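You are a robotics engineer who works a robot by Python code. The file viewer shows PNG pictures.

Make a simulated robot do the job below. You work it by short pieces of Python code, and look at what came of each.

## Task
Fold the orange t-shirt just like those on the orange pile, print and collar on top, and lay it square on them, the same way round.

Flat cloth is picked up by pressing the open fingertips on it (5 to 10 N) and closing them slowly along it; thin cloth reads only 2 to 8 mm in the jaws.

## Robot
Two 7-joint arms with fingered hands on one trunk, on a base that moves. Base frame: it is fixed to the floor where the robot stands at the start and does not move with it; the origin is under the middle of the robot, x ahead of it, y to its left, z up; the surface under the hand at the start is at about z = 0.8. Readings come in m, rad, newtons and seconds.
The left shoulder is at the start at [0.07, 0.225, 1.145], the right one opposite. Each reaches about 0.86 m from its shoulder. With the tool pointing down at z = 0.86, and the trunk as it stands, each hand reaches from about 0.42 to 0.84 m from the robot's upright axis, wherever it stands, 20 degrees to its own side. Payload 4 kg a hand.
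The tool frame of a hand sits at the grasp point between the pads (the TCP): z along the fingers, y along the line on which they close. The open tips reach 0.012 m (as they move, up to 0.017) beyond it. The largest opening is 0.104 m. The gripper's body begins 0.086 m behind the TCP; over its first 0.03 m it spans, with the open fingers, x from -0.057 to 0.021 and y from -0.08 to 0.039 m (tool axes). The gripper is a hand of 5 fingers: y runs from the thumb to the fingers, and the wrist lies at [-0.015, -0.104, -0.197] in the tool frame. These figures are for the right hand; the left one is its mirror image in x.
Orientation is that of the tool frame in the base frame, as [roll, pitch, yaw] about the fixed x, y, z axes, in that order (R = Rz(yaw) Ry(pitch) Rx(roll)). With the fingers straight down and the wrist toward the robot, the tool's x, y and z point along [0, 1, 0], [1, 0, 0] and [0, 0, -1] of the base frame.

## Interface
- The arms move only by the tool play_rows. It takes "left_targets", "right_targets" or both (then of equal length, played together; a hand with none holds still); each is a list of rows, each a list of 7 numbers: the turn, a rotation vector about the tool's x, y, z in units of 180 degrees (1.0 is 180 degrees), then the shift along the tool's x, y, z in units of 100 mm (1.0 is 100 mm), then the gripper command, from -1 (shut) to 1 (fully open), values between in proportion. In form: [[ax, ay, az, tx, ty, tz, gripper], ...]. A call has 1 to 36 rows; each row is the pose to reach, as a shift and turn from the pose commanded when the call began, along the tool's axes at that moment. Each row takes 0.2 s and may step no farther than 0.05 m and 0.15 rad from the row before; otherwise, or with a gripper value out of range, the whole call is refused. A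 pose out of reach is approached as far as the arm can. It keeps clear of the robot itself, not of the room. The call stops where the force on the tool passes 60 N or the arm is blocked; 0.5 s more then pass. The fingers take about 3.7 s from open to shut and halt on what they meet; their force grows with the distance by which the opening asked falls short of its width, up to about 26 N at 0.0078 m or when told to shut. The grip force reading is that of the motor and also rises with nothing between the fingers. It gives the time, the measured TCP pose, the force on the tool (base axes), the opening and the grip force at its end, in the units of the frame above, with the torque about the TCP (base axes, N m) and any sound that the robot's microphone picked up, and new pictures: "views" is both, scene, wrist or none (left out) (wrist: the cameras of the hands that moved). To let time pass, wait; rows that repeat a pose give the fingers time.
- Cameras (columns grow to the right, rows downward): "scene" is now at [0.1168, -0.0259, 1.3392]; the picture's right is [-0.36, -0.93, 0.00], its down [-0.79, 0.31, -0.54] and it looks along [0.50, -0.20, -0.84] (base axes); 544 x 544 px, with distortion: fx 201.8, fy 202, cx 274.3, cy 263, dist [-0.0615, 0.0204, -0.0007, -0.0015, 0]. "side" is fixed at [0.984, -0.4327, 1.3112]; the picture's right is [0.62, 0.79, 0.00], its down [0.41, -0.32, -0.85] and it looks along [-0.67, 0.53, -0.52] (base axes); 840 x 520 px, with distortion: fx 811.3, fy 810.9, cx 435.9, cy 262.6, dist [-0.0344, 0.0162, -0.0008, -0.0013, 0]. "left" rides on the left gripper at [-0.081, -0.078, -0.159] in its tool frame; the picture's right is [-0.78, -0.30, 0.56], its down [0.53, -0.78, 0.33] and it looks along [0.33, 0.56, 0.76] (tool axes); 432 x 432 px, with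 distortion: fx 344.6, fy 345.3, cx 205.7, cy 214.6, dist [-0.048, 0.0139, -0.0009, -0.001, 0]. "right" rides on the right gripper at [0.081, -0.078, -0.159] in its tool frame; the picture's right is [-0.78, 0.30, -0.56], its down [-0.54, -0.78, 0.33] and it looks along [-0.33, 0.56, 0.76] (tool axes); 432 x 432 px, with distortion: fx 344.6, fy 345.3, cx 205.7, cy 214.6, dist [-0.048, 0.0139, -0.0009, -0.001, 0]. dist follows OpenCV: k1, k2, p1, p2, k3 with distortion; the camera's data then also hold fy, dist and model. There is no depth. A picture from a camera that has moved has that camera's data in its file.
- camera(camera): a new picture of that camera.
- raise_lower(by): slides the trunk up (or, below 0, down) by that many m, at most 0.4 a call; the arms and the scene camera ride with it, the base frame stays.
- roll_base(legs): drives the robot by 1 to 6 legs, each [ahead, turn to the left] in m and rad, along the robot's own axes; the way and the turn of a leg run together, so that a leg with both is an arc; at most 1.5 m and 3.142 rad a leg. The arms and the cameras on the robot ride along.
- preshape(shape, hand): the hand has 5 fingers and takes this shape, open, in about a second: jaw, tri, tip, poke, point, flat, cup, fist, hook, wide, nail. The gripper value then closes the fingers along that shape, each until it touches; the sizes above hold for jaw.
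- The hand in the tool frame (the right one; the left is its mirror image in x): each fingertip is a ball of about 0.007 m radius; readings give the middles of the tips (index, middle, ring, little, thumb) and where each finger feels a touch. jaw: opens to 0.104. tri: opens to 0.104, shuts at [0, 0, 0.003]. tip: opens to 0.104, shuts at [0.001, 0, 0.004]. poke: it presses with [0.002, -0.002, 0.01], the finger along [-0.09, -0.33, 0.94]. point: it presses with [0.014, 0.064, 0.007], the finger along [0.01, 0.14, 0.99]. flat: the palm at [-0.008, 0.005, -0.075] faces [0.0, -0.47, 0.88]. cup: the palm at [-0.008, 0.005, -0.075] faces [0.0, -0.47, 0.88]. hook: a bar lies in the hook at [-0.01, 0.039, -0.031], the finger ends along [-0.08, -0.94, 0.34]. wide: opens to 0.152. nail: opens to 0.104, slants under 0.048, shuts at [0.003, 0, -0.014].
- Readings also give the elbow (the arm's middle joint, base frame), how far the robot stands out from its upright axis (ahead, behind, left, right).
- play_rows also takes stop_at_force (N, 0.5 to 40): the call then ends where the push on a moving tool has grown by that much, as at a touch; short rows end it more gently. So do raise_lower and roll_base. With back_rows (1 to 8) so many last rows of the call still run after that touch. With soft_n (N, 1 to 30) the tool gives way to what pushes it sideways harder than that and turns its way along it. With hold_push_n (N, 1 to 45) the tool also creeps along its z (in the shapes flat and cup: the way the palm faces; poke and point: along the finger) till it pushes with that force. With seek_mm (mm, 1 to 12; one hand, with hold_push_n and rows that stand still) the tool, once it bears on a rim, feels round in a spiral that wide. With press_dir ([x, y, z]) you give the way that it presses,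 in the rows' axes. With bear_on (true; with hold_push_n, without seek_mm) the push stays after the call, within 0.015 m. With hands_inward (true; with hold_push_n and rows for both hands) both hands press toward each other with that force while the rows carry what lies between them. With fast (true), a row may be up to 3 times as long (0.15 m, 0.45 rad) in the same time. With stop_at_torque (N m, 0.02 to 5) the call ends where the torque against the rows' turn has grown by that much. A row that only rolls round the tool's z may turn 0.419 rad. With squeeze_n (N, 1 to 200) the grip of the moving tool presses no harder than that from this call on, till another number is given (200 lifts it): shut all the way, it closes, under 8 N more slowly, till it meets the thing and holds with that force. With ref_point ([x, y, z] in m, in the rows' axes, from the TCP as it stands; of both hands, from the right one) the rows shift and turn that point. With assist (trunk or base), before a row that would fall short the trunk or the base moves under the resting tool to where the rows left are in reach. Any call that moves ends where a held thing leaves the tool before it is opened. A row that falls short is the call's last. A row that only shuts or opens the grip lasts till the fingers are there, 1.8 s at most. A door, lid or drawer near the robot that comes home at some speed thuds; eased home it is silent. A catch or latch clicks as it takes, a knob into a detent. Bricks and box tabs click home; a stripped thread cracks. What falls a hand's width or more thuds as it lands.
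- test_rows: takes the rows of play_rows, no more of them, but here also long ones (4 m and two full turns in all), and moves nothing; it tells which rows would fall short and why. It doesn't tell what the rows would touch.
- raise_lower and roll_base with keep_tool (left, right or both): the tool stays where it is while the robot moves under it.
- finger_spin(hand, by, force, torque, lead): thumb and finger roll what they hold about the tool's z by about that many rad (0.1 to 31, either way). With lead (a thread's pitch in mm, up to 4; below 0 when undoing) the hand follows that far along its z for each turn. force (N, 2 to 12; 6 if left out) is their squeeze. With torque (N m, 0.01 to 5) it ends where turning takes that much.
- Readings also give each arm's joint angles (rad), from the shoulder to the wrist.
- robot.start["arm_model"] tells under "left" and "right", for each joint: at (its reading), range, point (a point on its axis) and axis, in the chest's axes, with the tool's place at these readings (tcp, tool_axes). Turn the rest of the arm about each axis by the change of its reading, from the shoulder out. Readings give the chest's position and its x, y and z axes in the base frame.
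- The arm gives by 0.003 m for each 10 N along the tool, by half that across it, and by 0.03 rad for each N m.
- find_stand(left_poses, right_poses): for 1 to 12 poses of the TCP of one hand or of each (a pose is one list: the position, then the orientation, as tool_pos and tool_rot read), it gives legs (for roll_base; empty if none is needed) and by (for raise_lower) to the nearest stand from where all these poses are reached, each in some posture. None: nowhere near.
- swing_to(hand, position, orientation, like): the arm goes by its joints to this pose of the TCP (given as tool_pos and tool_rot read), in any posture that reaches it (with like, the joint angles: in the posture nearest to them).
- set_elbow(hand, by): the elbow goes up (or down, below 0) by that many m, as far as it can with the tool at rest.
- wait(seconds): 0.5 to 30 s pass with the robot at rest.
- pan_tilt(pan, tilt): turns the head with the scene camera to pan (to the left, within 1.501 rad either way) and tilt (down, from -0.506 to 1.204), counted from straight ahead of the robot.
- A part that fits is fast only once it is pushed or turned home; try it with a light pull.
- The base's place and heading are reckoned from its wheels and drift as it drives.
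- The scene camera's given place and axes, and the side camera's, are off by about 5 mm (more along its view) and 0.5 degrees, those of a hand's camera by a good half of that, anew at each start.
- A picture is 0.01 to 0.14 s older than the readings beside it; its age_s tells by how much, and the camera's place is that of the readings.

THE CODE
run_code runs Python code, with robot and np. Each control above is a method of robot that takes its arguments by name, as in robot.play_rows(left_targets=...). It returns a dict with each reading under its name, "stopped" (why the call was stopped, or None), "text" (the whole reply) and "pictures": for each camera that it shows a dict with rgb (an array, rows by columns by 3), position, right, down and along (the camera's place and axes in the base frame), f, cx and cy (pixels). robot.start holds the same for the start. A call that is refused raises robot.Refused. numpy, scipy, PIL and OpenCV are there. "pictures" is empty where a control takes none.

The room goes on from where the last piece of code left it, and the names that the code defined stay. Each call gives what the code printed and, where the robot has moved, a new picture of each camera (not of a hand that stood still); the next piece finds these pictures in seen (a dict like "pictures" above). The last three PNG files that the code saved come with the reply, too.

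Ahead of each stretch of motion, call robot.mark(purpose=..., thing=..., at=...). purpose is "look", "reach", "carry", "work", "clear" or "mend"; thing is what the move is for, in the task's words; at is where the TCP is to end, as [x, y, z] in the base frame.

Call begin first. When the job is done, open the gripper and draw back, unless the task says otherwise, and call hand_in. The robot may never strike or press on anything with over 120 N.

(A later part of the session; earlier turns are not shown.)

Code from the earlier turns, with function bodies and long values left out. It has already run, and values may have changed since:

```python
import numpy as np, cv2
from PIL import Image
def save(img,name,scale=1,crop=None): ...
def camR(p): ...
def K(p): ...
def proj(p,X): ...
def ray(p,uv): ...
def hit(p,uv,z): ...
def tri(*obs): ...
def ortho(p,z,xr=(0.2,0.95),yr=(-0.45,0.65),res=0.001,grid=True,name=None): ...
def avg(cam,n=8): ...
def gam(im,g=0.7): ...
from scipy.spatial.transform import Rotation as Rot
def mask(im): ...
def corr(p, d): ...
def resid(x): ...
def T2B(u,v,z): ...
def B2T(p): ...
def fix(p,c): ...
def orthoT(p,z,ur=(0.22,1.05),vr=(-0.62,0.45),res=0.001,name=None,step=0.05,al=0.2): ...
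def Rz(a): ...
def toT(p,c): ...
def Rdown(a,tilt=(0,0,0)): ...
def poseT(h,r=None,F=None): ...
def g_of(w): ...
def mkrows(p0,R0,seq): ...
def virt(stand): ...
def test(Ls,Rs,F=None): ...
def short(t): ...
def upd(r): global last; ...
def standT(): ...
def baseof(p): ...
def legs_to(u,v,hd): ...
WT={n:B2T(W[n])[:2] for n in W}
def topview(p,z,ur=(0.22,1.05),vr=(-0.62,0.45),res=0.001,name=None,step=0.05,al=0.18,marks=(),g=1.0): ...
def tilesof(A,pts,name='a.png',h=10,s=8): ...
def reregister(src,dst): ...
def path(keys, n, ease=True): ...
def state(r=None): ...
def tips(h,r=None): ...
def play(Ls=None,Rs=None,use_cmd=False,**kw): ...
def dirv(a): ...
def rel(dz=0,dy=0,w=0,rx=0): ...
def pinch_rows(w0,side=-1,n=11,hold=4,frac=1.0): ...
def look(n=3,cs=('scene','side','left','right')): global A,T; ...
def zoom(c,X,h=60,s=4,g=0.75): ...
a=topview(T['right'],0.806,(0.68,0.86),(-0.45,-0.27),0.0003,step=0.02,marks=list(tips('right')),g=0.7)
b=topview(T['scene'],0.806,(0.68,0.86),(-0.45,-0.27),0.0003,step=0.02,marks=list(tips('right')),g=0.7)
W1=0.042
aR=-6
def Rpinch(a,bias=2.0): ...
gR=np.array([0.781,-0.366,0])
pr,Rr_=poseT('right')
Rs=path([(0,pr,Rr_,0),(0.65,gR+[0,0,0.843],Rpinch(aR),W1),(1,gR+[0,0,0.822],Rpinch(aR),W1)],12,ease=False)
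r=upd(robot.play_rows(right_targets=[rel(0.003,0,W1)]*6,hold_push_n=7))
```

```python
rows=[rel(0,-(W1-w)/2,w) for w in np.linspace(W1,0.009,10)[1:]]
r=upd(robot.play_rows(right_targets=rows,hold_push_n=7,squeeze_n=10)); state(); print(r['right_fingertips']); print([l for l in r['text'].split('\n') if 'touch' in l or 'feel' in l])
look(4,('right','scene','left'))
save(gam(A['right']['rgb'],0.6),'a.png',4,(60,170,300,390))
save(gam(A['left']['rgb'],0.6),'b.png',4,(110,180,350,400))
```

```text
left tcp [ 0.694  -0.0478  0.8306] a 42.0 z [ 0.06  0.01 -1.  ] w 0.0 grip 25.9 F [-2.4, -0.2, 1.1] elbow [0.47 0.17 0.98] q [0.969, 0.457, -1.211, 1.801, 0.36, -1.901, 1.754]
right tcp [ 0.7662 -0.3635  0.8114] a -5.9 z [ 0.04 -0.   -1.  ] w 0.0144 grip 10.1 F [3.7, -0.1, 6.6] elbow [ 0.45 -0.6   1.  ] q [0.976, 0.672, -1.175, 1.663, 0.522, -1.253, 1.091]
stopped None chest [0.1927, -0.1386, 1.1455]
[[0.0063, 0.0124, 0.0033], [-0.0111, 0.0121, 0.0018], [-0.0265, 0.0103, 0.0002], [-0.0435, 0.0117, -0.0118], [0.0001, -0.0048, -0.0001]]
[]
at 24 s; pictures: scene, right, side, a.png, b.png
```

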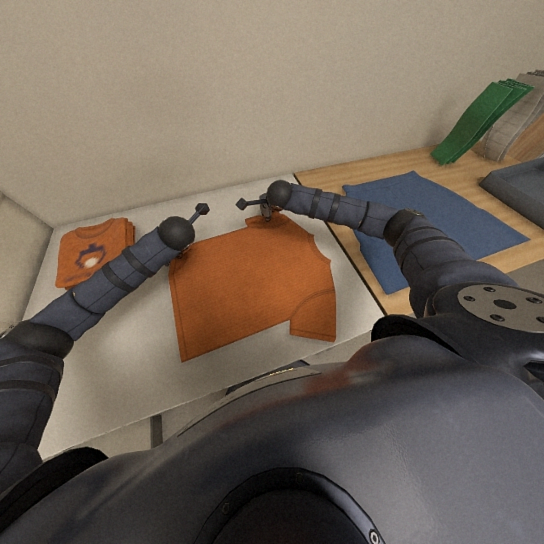

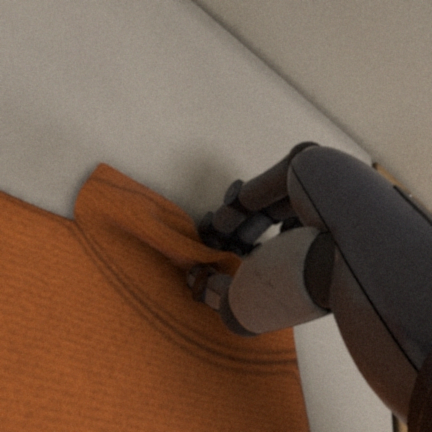

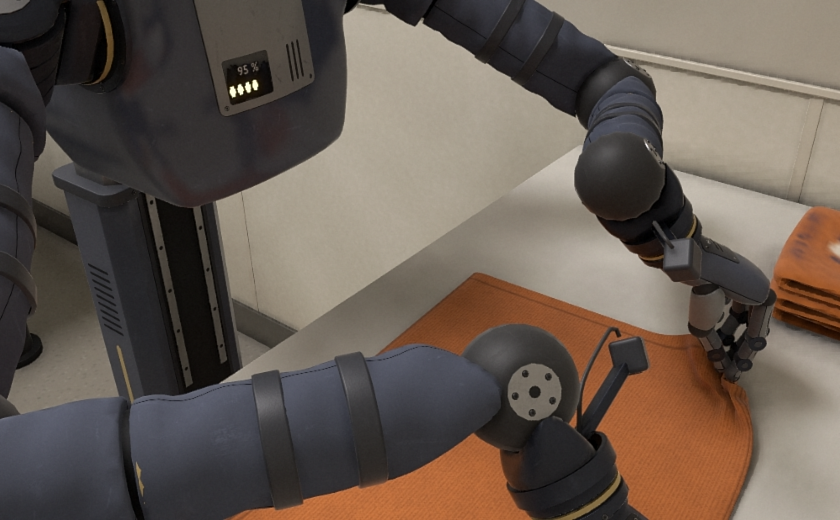

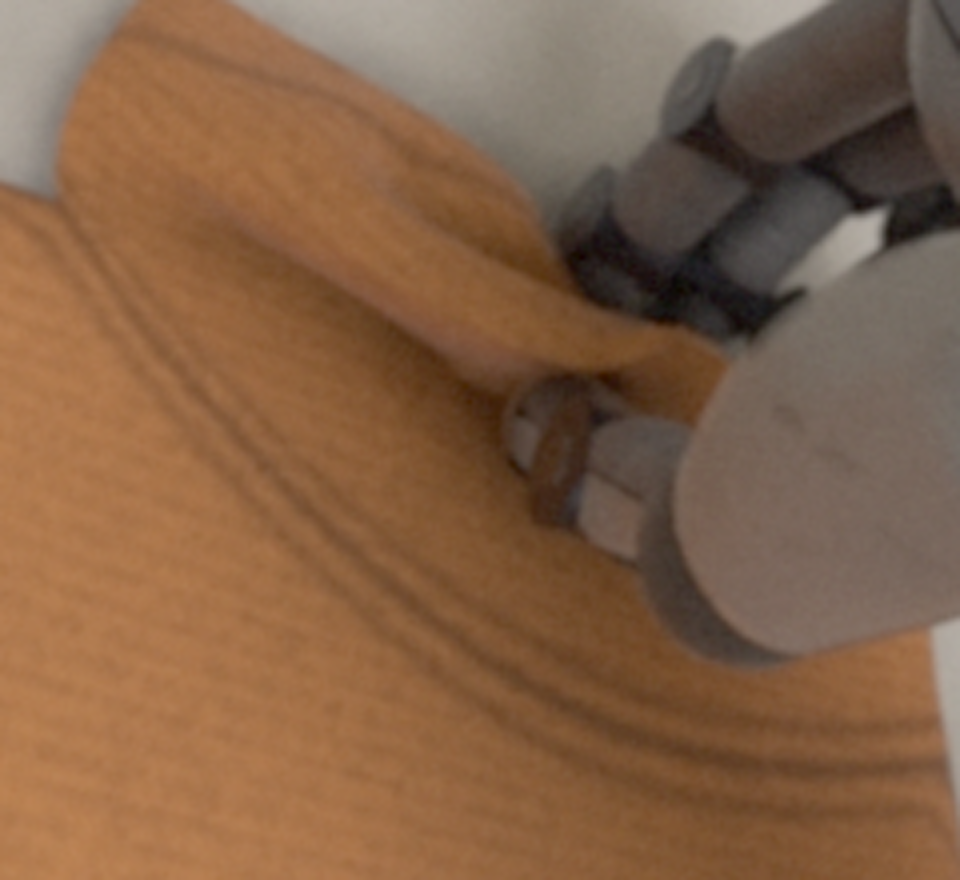

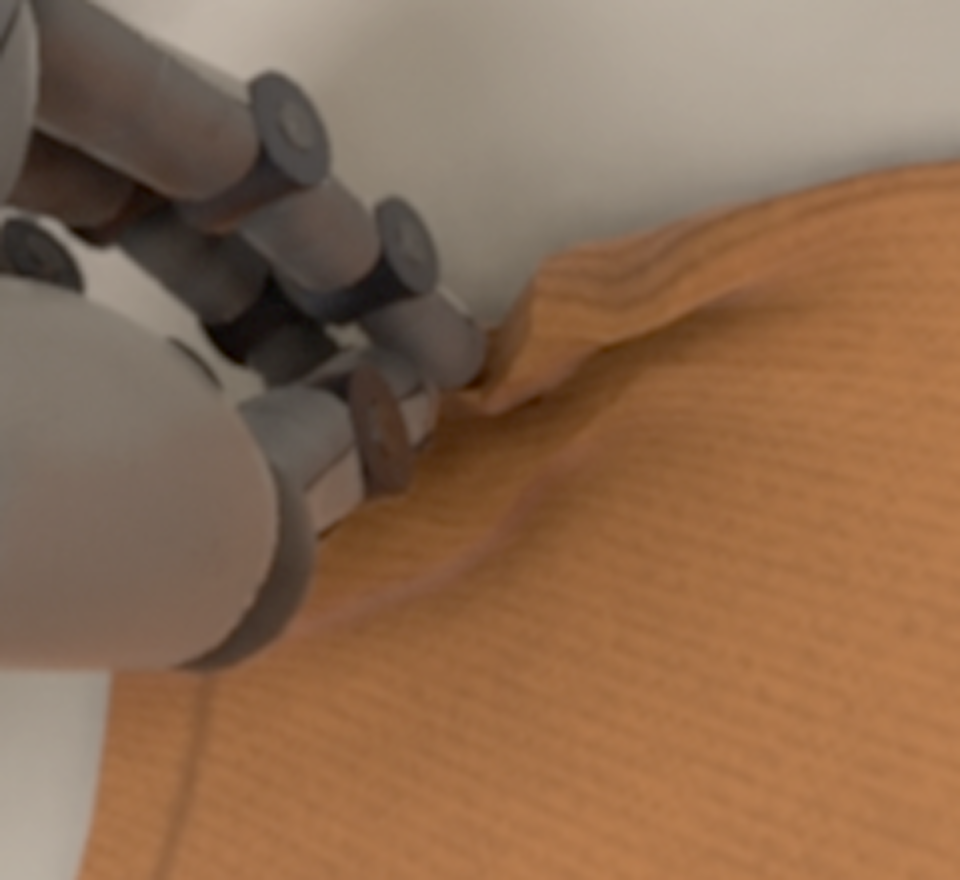

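```python
r=upd(robot.play_rows(right_targets=[rel(0,0,0)]*2,squeeze_n=12)); state(); print(r['right_fingertips'])
look(6)
topview(T['scene'],0.803,(0.25,0.9),(-0.56,0.1),0.0007,name='a.png',marks=WT.values())
save(gam(A['right']['rgb'],0.6),'b.png',4,(60,150,300,390))
```

```text
left tcp [ 0.6939 -0.0477  0.8307] a 42.0 z [ 0.06  0.01 -1.  ] w 0.0 grip 25.9 F [-2.3, -0.3, 1.3] elbow [0.47 0.17 0.98] q [0.969, 0.457, -1.211, 1.801, 0.36, -1.901, 1.754]
right tcp [ 0.7662 -0.3634  0.8118] a -5.9 z [ 0.04 -0.   -1.  ] w 0.0106 grip 11.6 F [3.8, -0.1, 7.7] elbow [ 0.45 -0.6   1.  ] q [0.976, 0.672, -1.173, 1.665, 0.522, -1.253, 1.091]
stopped None chest [0.1926, -0.1385, 1.1455]
[[0.0065, 0.0105, 0.0021], [-0.0112, 0.0101, 0.0034], [-0.0264, 0.0077, -0.0007], [-0.0425, 0.0099, -0.0119], [0.0001, -0.0048, -0.0001]]
at 26 s; pictures: scene, side, a.png, b.png
```

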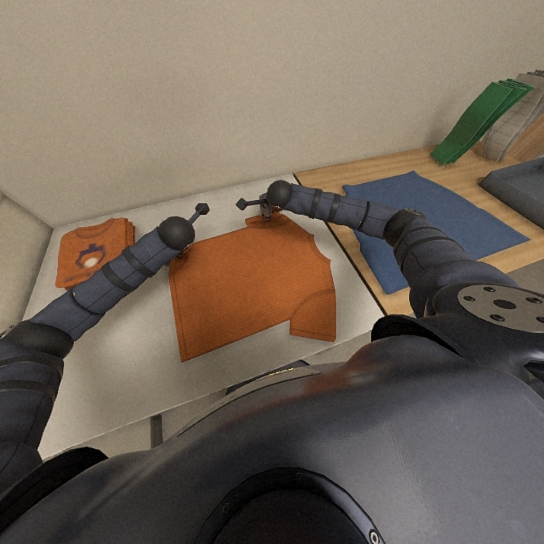

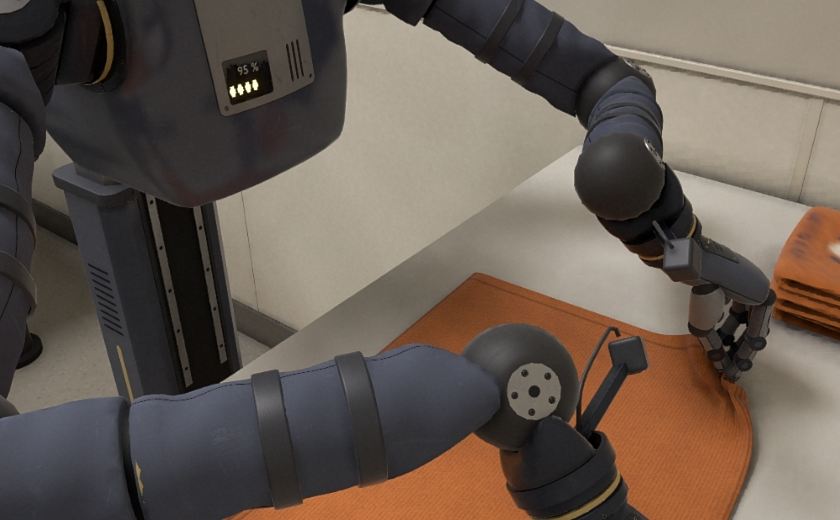

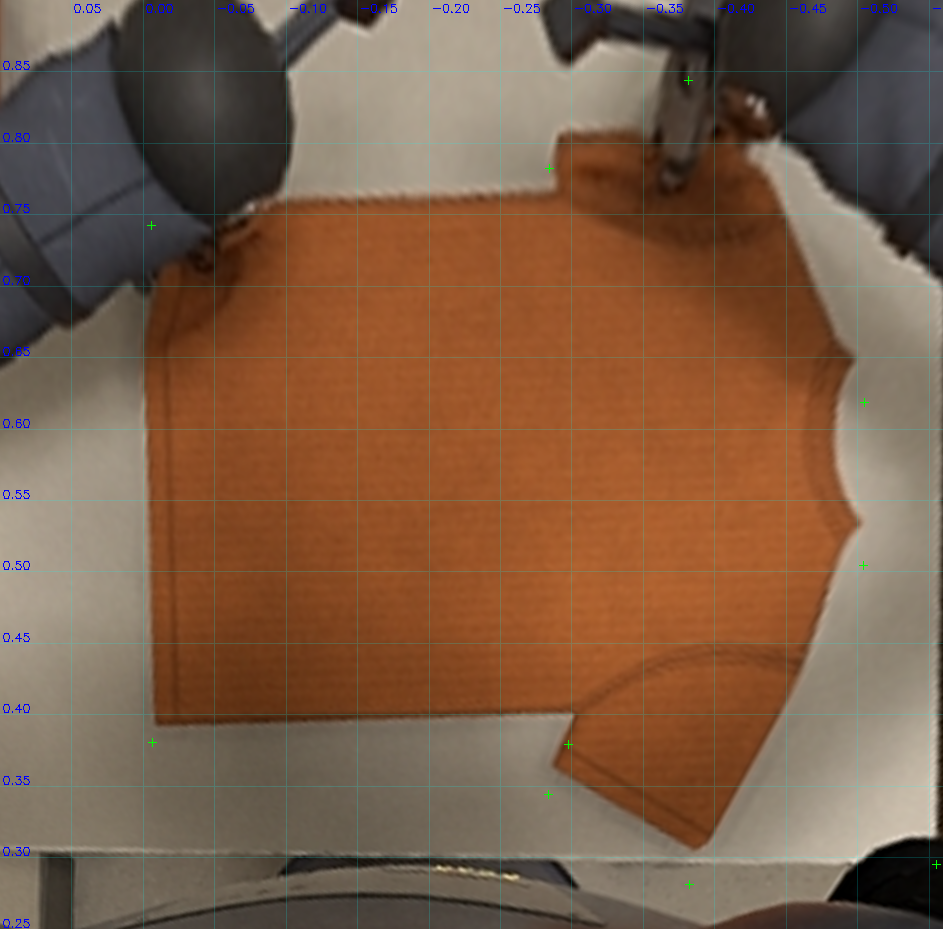

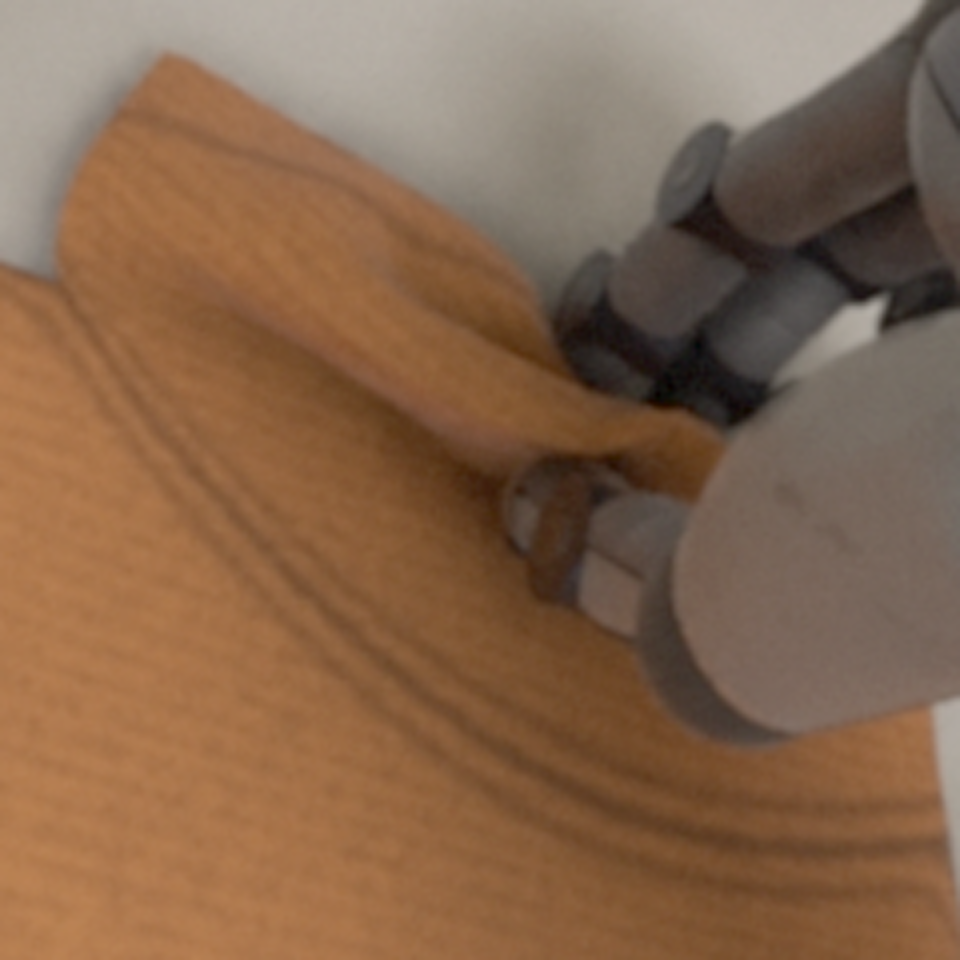

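```python
pl,Rl=poseT('left'); pr,Rr_=poseT('right')
Ls=path([(0,pl,Rl,0),(0.5,[0.688,-0.045,0.843],Rdown(42,(0,-14,0)),0),(1,[0.668,-0.043,0.852],Rdown(42,(0,-26,0)),0)],11)
Rs=path([(0,pr,Rr_,0),(0.3,[0.760,-0.364,0.848],Rdown(-4,(0,-8,0)),0),(0.65,[0.725,-0.364,0.884],Rdown(-2,(0,-17,0)),0),(1,[0.675,-0.365,0.895],Rdown(0,(0,-26,0)),0)],11)
print(short(test(Ls,Rs)))
robot.mark(purpose='work',thing='orange t-shirt, fold the far side in',at=baseof([0.605,-0.366,0.835]))
r=play(Ls,Rs); print(r['left_fingertips'],r['right_fingertips'])
look(4)
save(gam(A['scene']['rgb'],0.7),'a.png',5,(150,190,350,370))
```

```text
every row is in reach
left tcp [ 0.6686 -0.0432  0.8521] a 44.8 z [ 0.44  0.   -0.9 ] w 0.0 grip 26.0 F [-0.9, 1.7, -1.5] elbow [0.44 0.2  0.96] q [0.876, 0.559, -1.349, 2.08, -0.054, -1.913, 1.981]
right tcp [ 0.6743 -0.3651  0.8919] a -0.0 z [ 0.43 -0.   -0.9 ] w 0.0072 grip 12.2 F [1.2, -0.4, 1.1] elbow [ 0.38 -0.67  1.01] q [0.817, 0.948, -1.178, 2.278, 0.049, -1.316, 1.337]
stopped None chest [0.1933, -0.1385, 1.1454]
[[-0.0074, 0.007, 0.0047], [0.0115, 0.0095, 0.0052], [0.0279, 0.0017, -0.0002], [0.0419, 0.0042, -0.0121], [0.0008, 0.0031, -0.0011]] [[0.0058, 0.011, 0.0044], [-0.0109, 0.0096, 0.0028], [-0.0276, 0.0051, -0.0004], [-0.0427, 0.0065, -0.0119], [0.001, -0.0036, 0.0016]]
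at 28 s; pictures: scene, right, left, side, a.png
```

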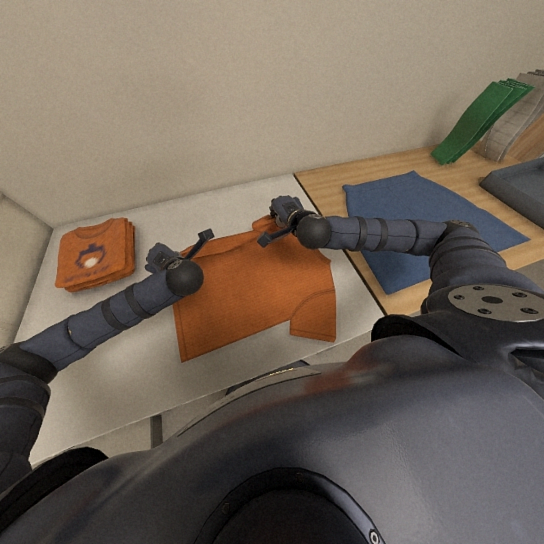

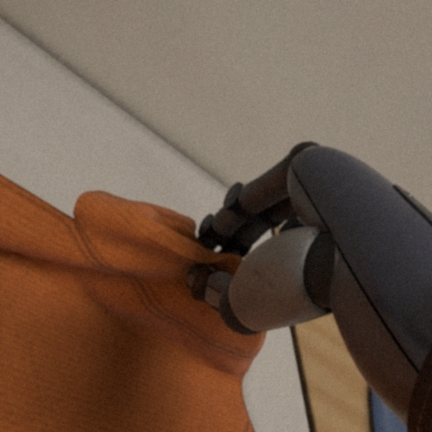

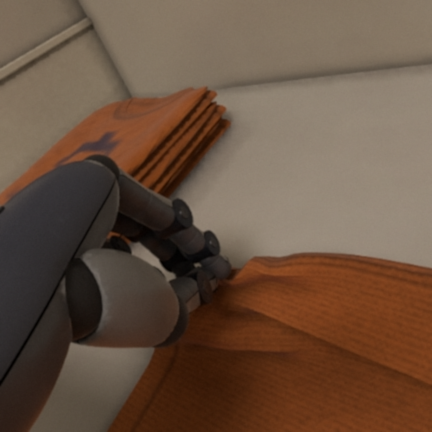

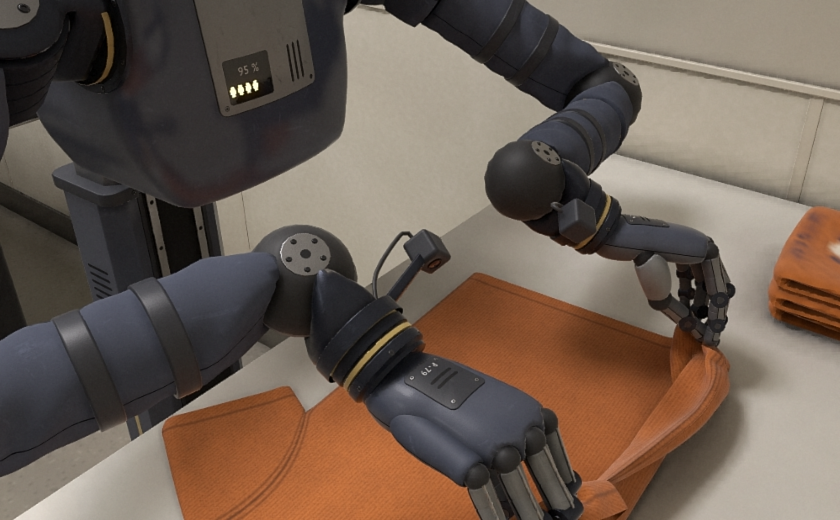

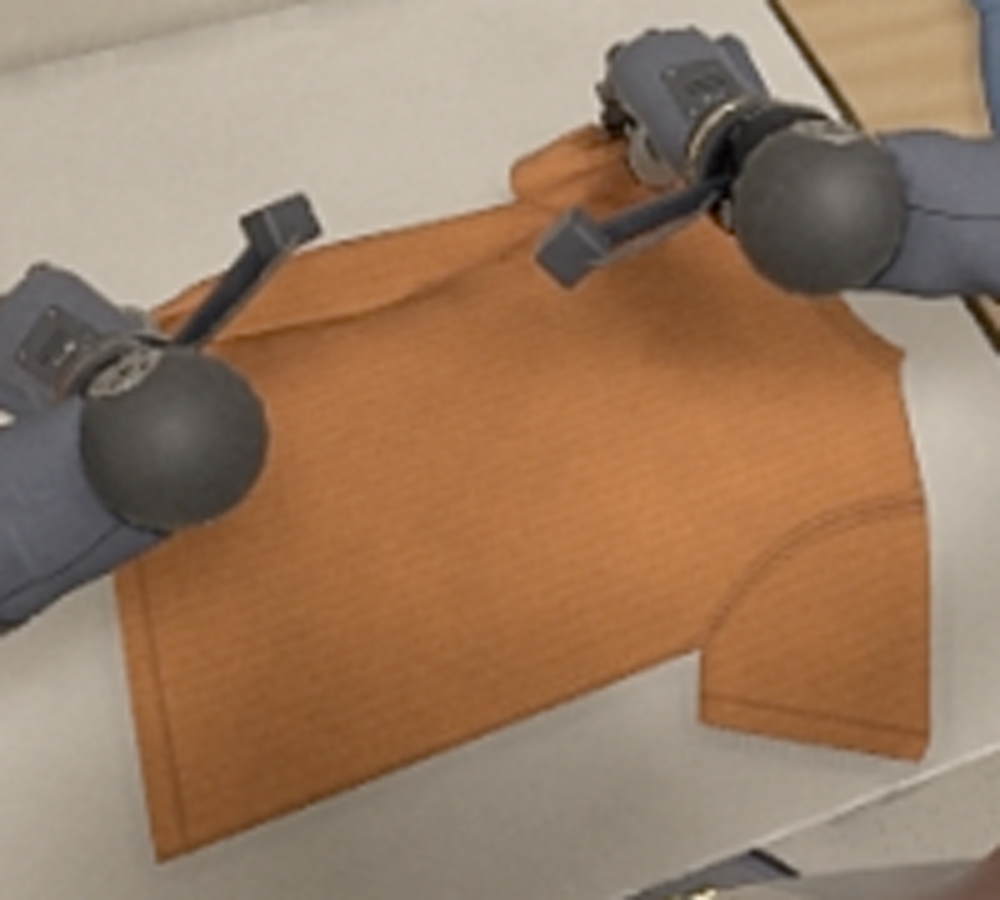

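```python
pl,Rl=poseT('left'); pr,Rr_=poseT('right')
Ls=path([(0,pl,Rl,0),(0.5,[0.648,-0.042,0.849],Rdown(34,(0,-42,0)),0),(1,[0.632,-0.043,0.838],Rdown(25,(0,-56,0)),0)],11)
Rs=path([(0,pr,Rr_,0),(0.5,[0.625,-0.367,0.878],Rdown(2,(0,-40,0)),0),(1,[0.598,-0.368,0.845],Rdown(4,(0,-50,0)),0)],11)
t=test(Ls,Rs); print(short(t))
if 'every row' in t:
    r=play(Ls,Rs); print(r['left_fingertips'],r['right_fingertips'])
    look(4)
    save(gam(A['scene']['rgb'],0.7),'a.png',5,(150,190,350,370))
    topview(T['side'],0.81,(0.35,0.8),(-0.4,0.05),0.0005,name='b.png',step=0.02)
```

```text
every row is in reach
left tcp [ 0.6314 -0.0427  0.8381] a 40.4 z [ 0.83  0.   -0.56] w 0.0 grip 25.7 F [-1.0, 0.4, 1.2] elbow [0.38 0.23 0.94] q [0.698, 0.656, -1.663, 2.066, -0.883, -1.78, 2.11]
right tcp [ 0.5976 -0.3684  0.8448] a 6.6 z [ 0.77 -0.   -0.64] w 0.0072 grip 11.9 F [0.9, -0.6, 1.0] elbow [ 0.3  -0.68  0.97] q [0.403, 1.016, -1.375, 2.288, -0.997, -1.278, 1.71]
stopped None chest [0.1931, -0.1385, 1.1456]
[[-0.0082, 0.0062, 0.0042], [0.0115, 0.0095, 0.0052], [0.0279, 0.0017, -0.0002], [0.0419, 0.0042, -0.0121], [0.0008, 0.0031, -0.0011]] [[0.0058, 0.011, 0.0044], [-0.0109, 0.0096, 0.0028], [-0.0276, 0.0051, -0.0004], [-0.0427, 0.0065, -0.0119], [0.0009, -0.0039, -0.0002]]
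at 31 s; pictures: scene, right, left, side, a.png, b.png
```

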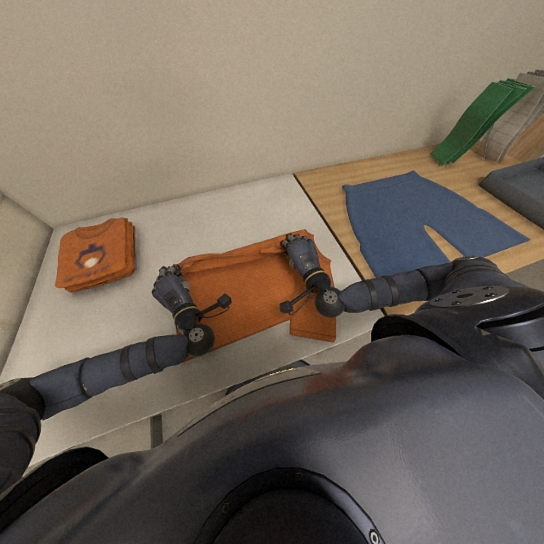

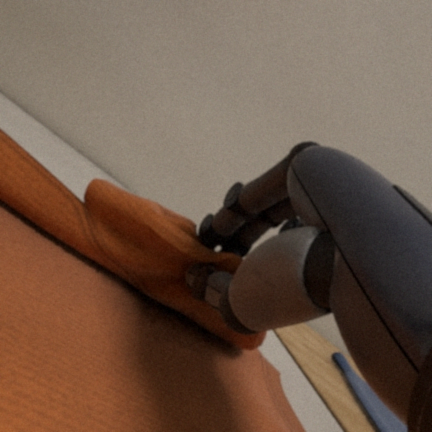

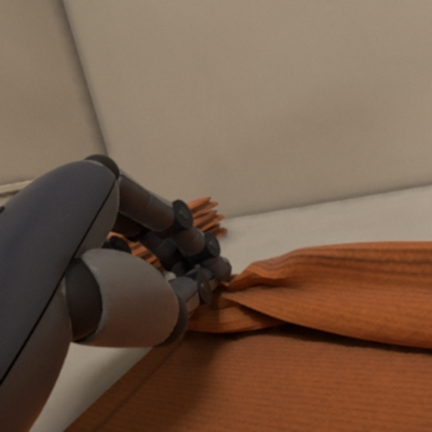

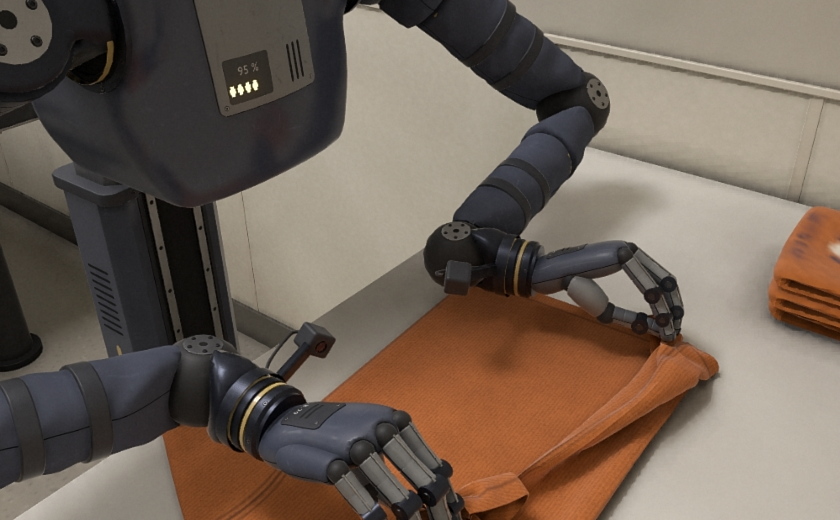

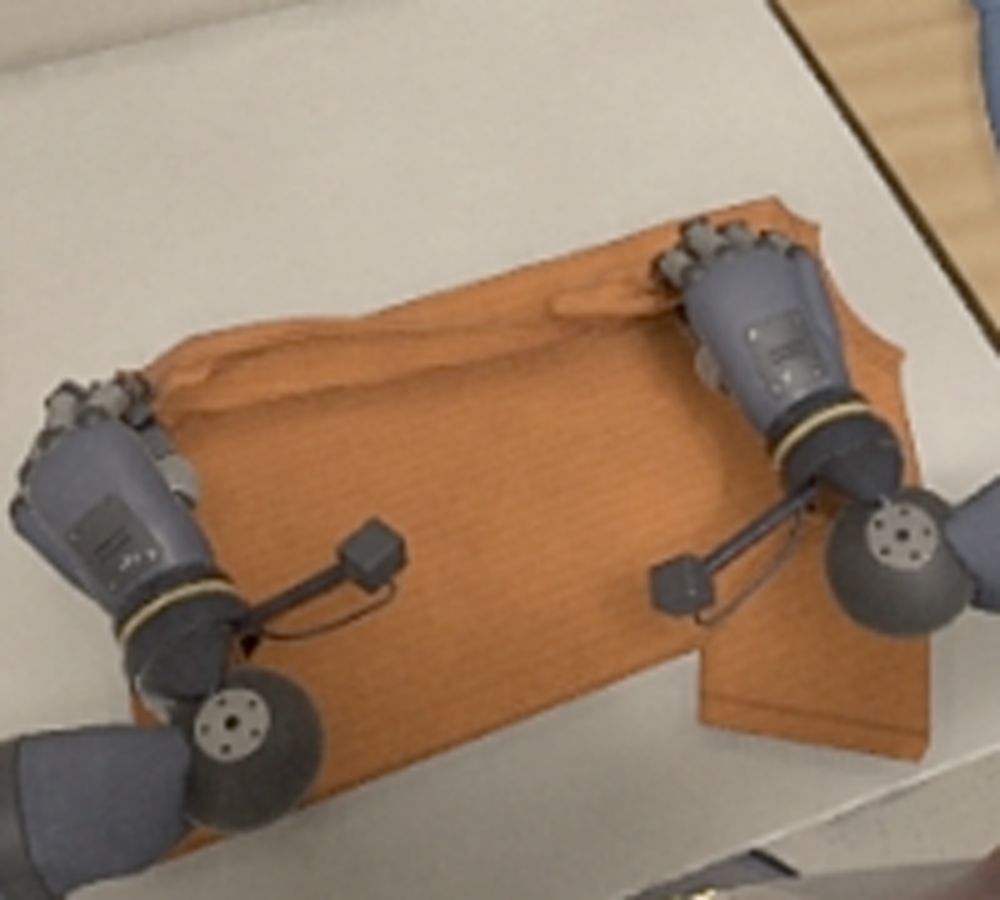

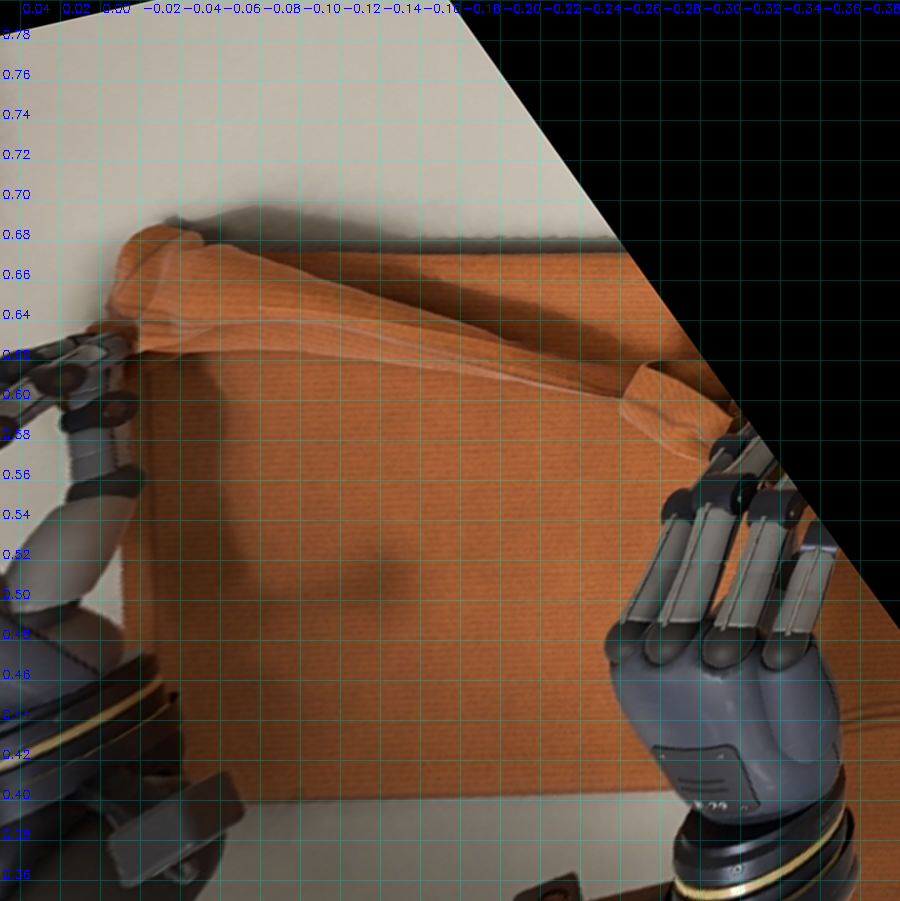

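```python
save(gam(A['side']['rgb'],0.7),'a.png',4,(440,290,740,520))
topview(T['scene'],0.808,(0.35,0.8),(-0.56,0.05),0.0005,name='b.png',step=0.02)
save(np.hstack([gam(A['left']['rgb'],0.6)[170:400,130:432],gam(A['right']['rgb'],0.6)[140:370,0:300]]),'c.png',2.6)
```

```text
at 31 s; pictures: a.png, b.png, c.png
```

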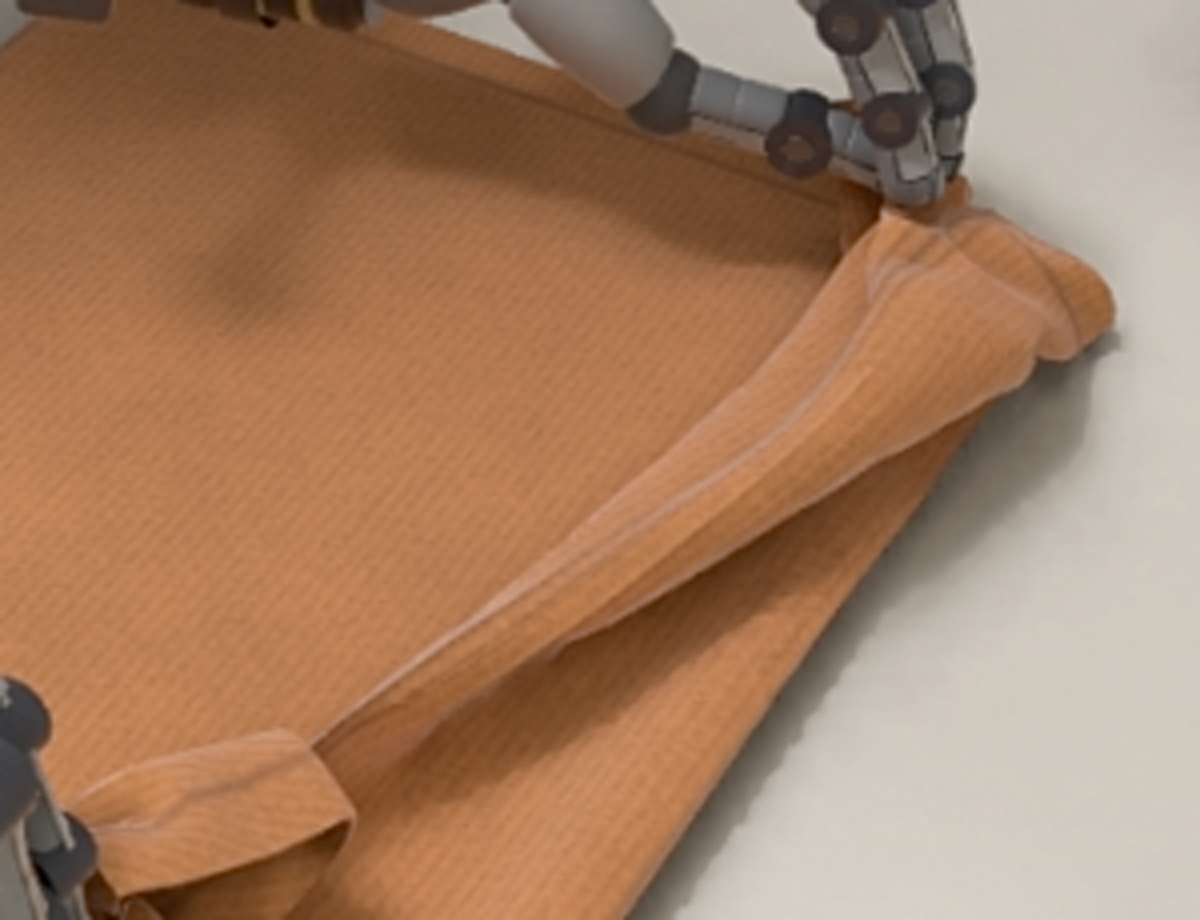

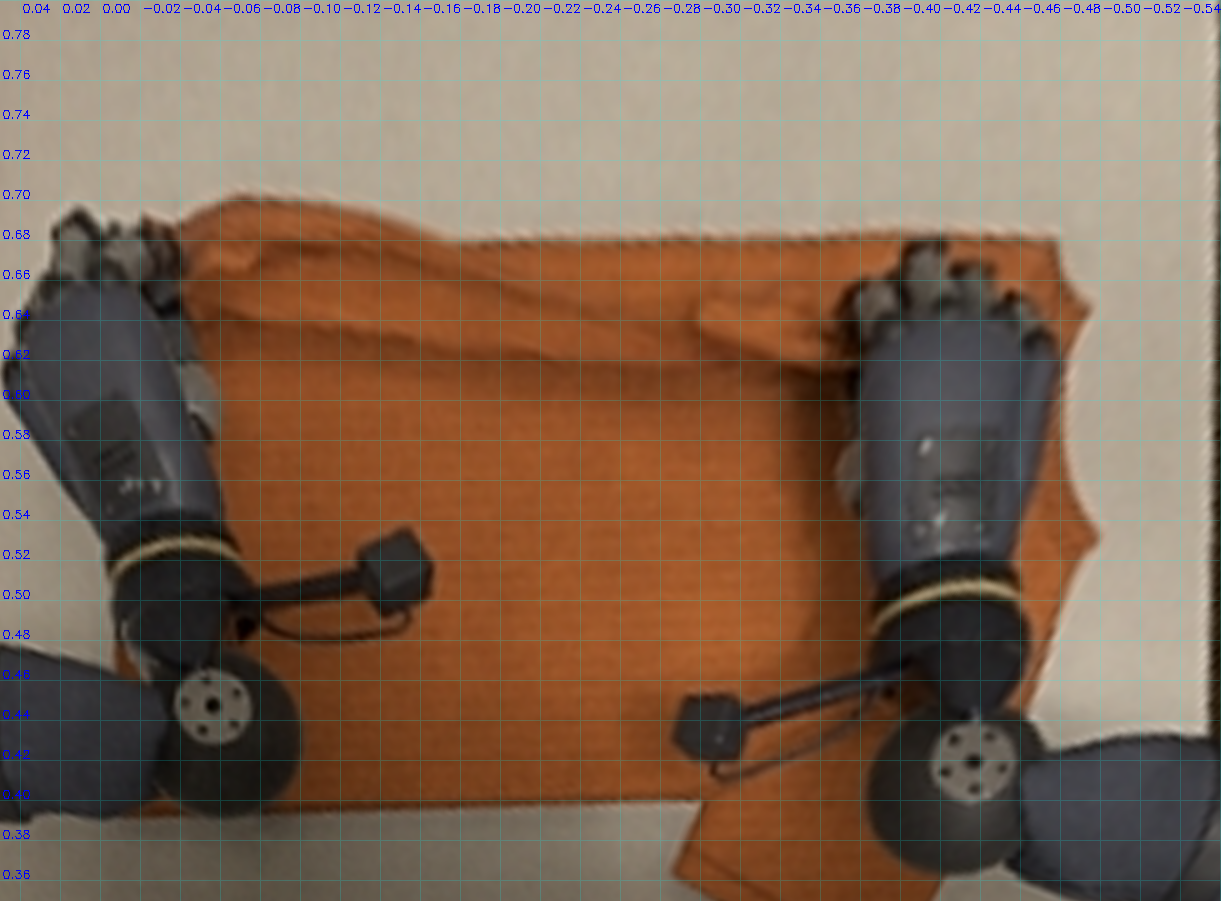

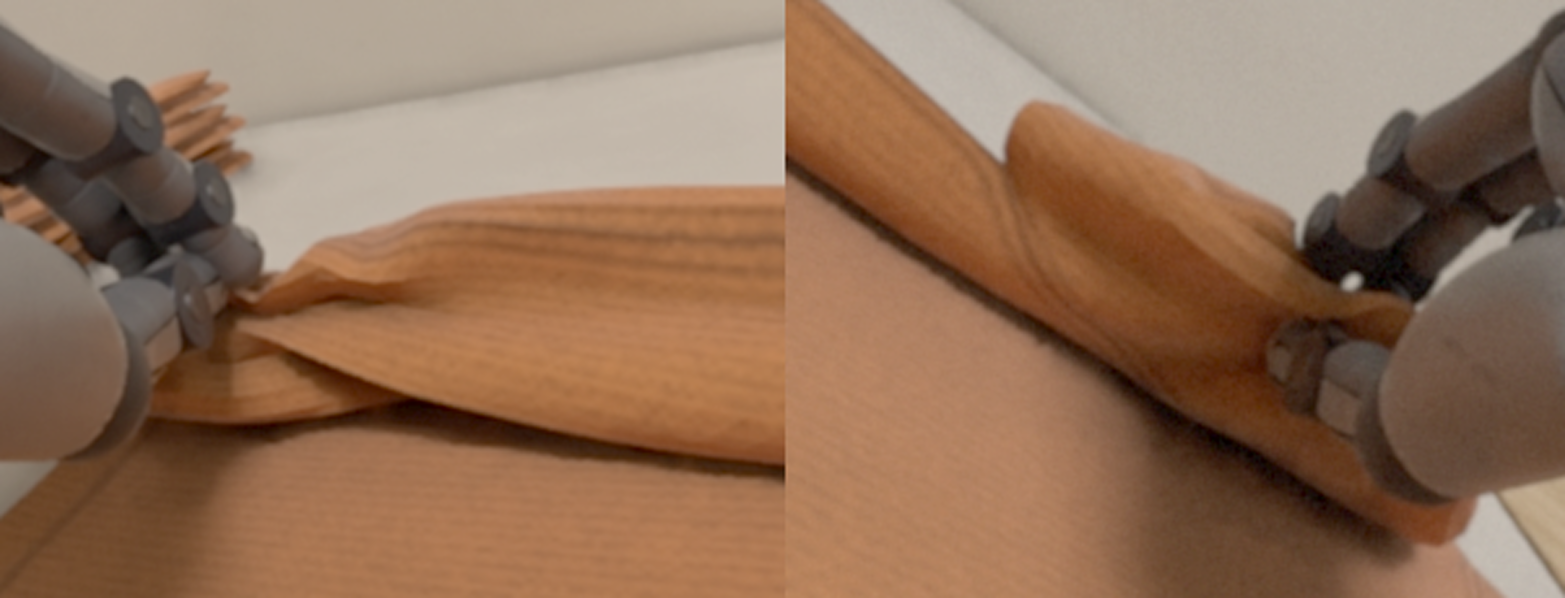

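```python
pl,Rl=poseT('left'); pr,Rr_=poseT('right')
Ls=path([(0,pl,Rl,0.0),(1,pl+[-0.006,0.003,0.006],Rl,0.04)],8,ease=False)
Rs=path([(0,pr,Rr_,0.007),(1,pr+[-0.006,0,0.003],Rr_,0.045)],8,ease=False)
robot.mark(purpose='clear',thing='orange t-shirt',at=baseof(Rs[-1][0]))
r=play(Ls,Rs); print(tips('left').round(3),tips('right').round(3))
look(4)
save(gam(A['side']['rgb'],0.7),'a.png',4,(440,290,740,520))
topview(T['scene'],0.808,(0.35,0.8),(-0.56,0.05),0.0005,name='b.png',step=0.02)
save(np.hstack([gam(A['left']['rgb'],0.6)[170:430,130:432],gam(A['right']['rgb'],0.6)[140:400,0:300]]),'c.png',2.6)
```

```text
left tcp [ 0.6257 -0.04    0.8434] a 40.3 z [ 0.83  0.   -0.56] w 0.0376 grip 0.0 F [-0.1, 0.5, -0.9] elbow [0.38 0.23 0.93] q [0.67, 0.674, -1.634, 2.1, -0.902, -1.775, 2.082]
right tcp [ 0.592  -0.3684  0.8484] a 6.6 z [ 0.77  0.   -0.64] w 0.0441 grip 0.0 F [1.0, -0.9, 0.8] elbow [ 0.3  -0.68  0.98] q [0.417, 1.026, -1.401, 2.311, -0.997, -1.3, 1.707]
stopped None chest [0.1931, -0.1386, 1.1448]
[[ 0.645 -0.033  0.863]
 [ 0.64  -0.018  0.857]
 [ 0.632 -0.002  0.855]
 [ 0.619  0.011  0.857]
 [ 0.614 -0.052  0.821]] [[ 0.614 -0.361  0.868]
 [ 0.615 -0.377  0.869]
 [ 0.613 -0.393  0.872]
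 [ 0.605 -0.409  0.882]
 [ 0.575 -0.37   0.824]]
at 33 s; pictures: scene, right, left, side, a.png, b.png, c.png
```

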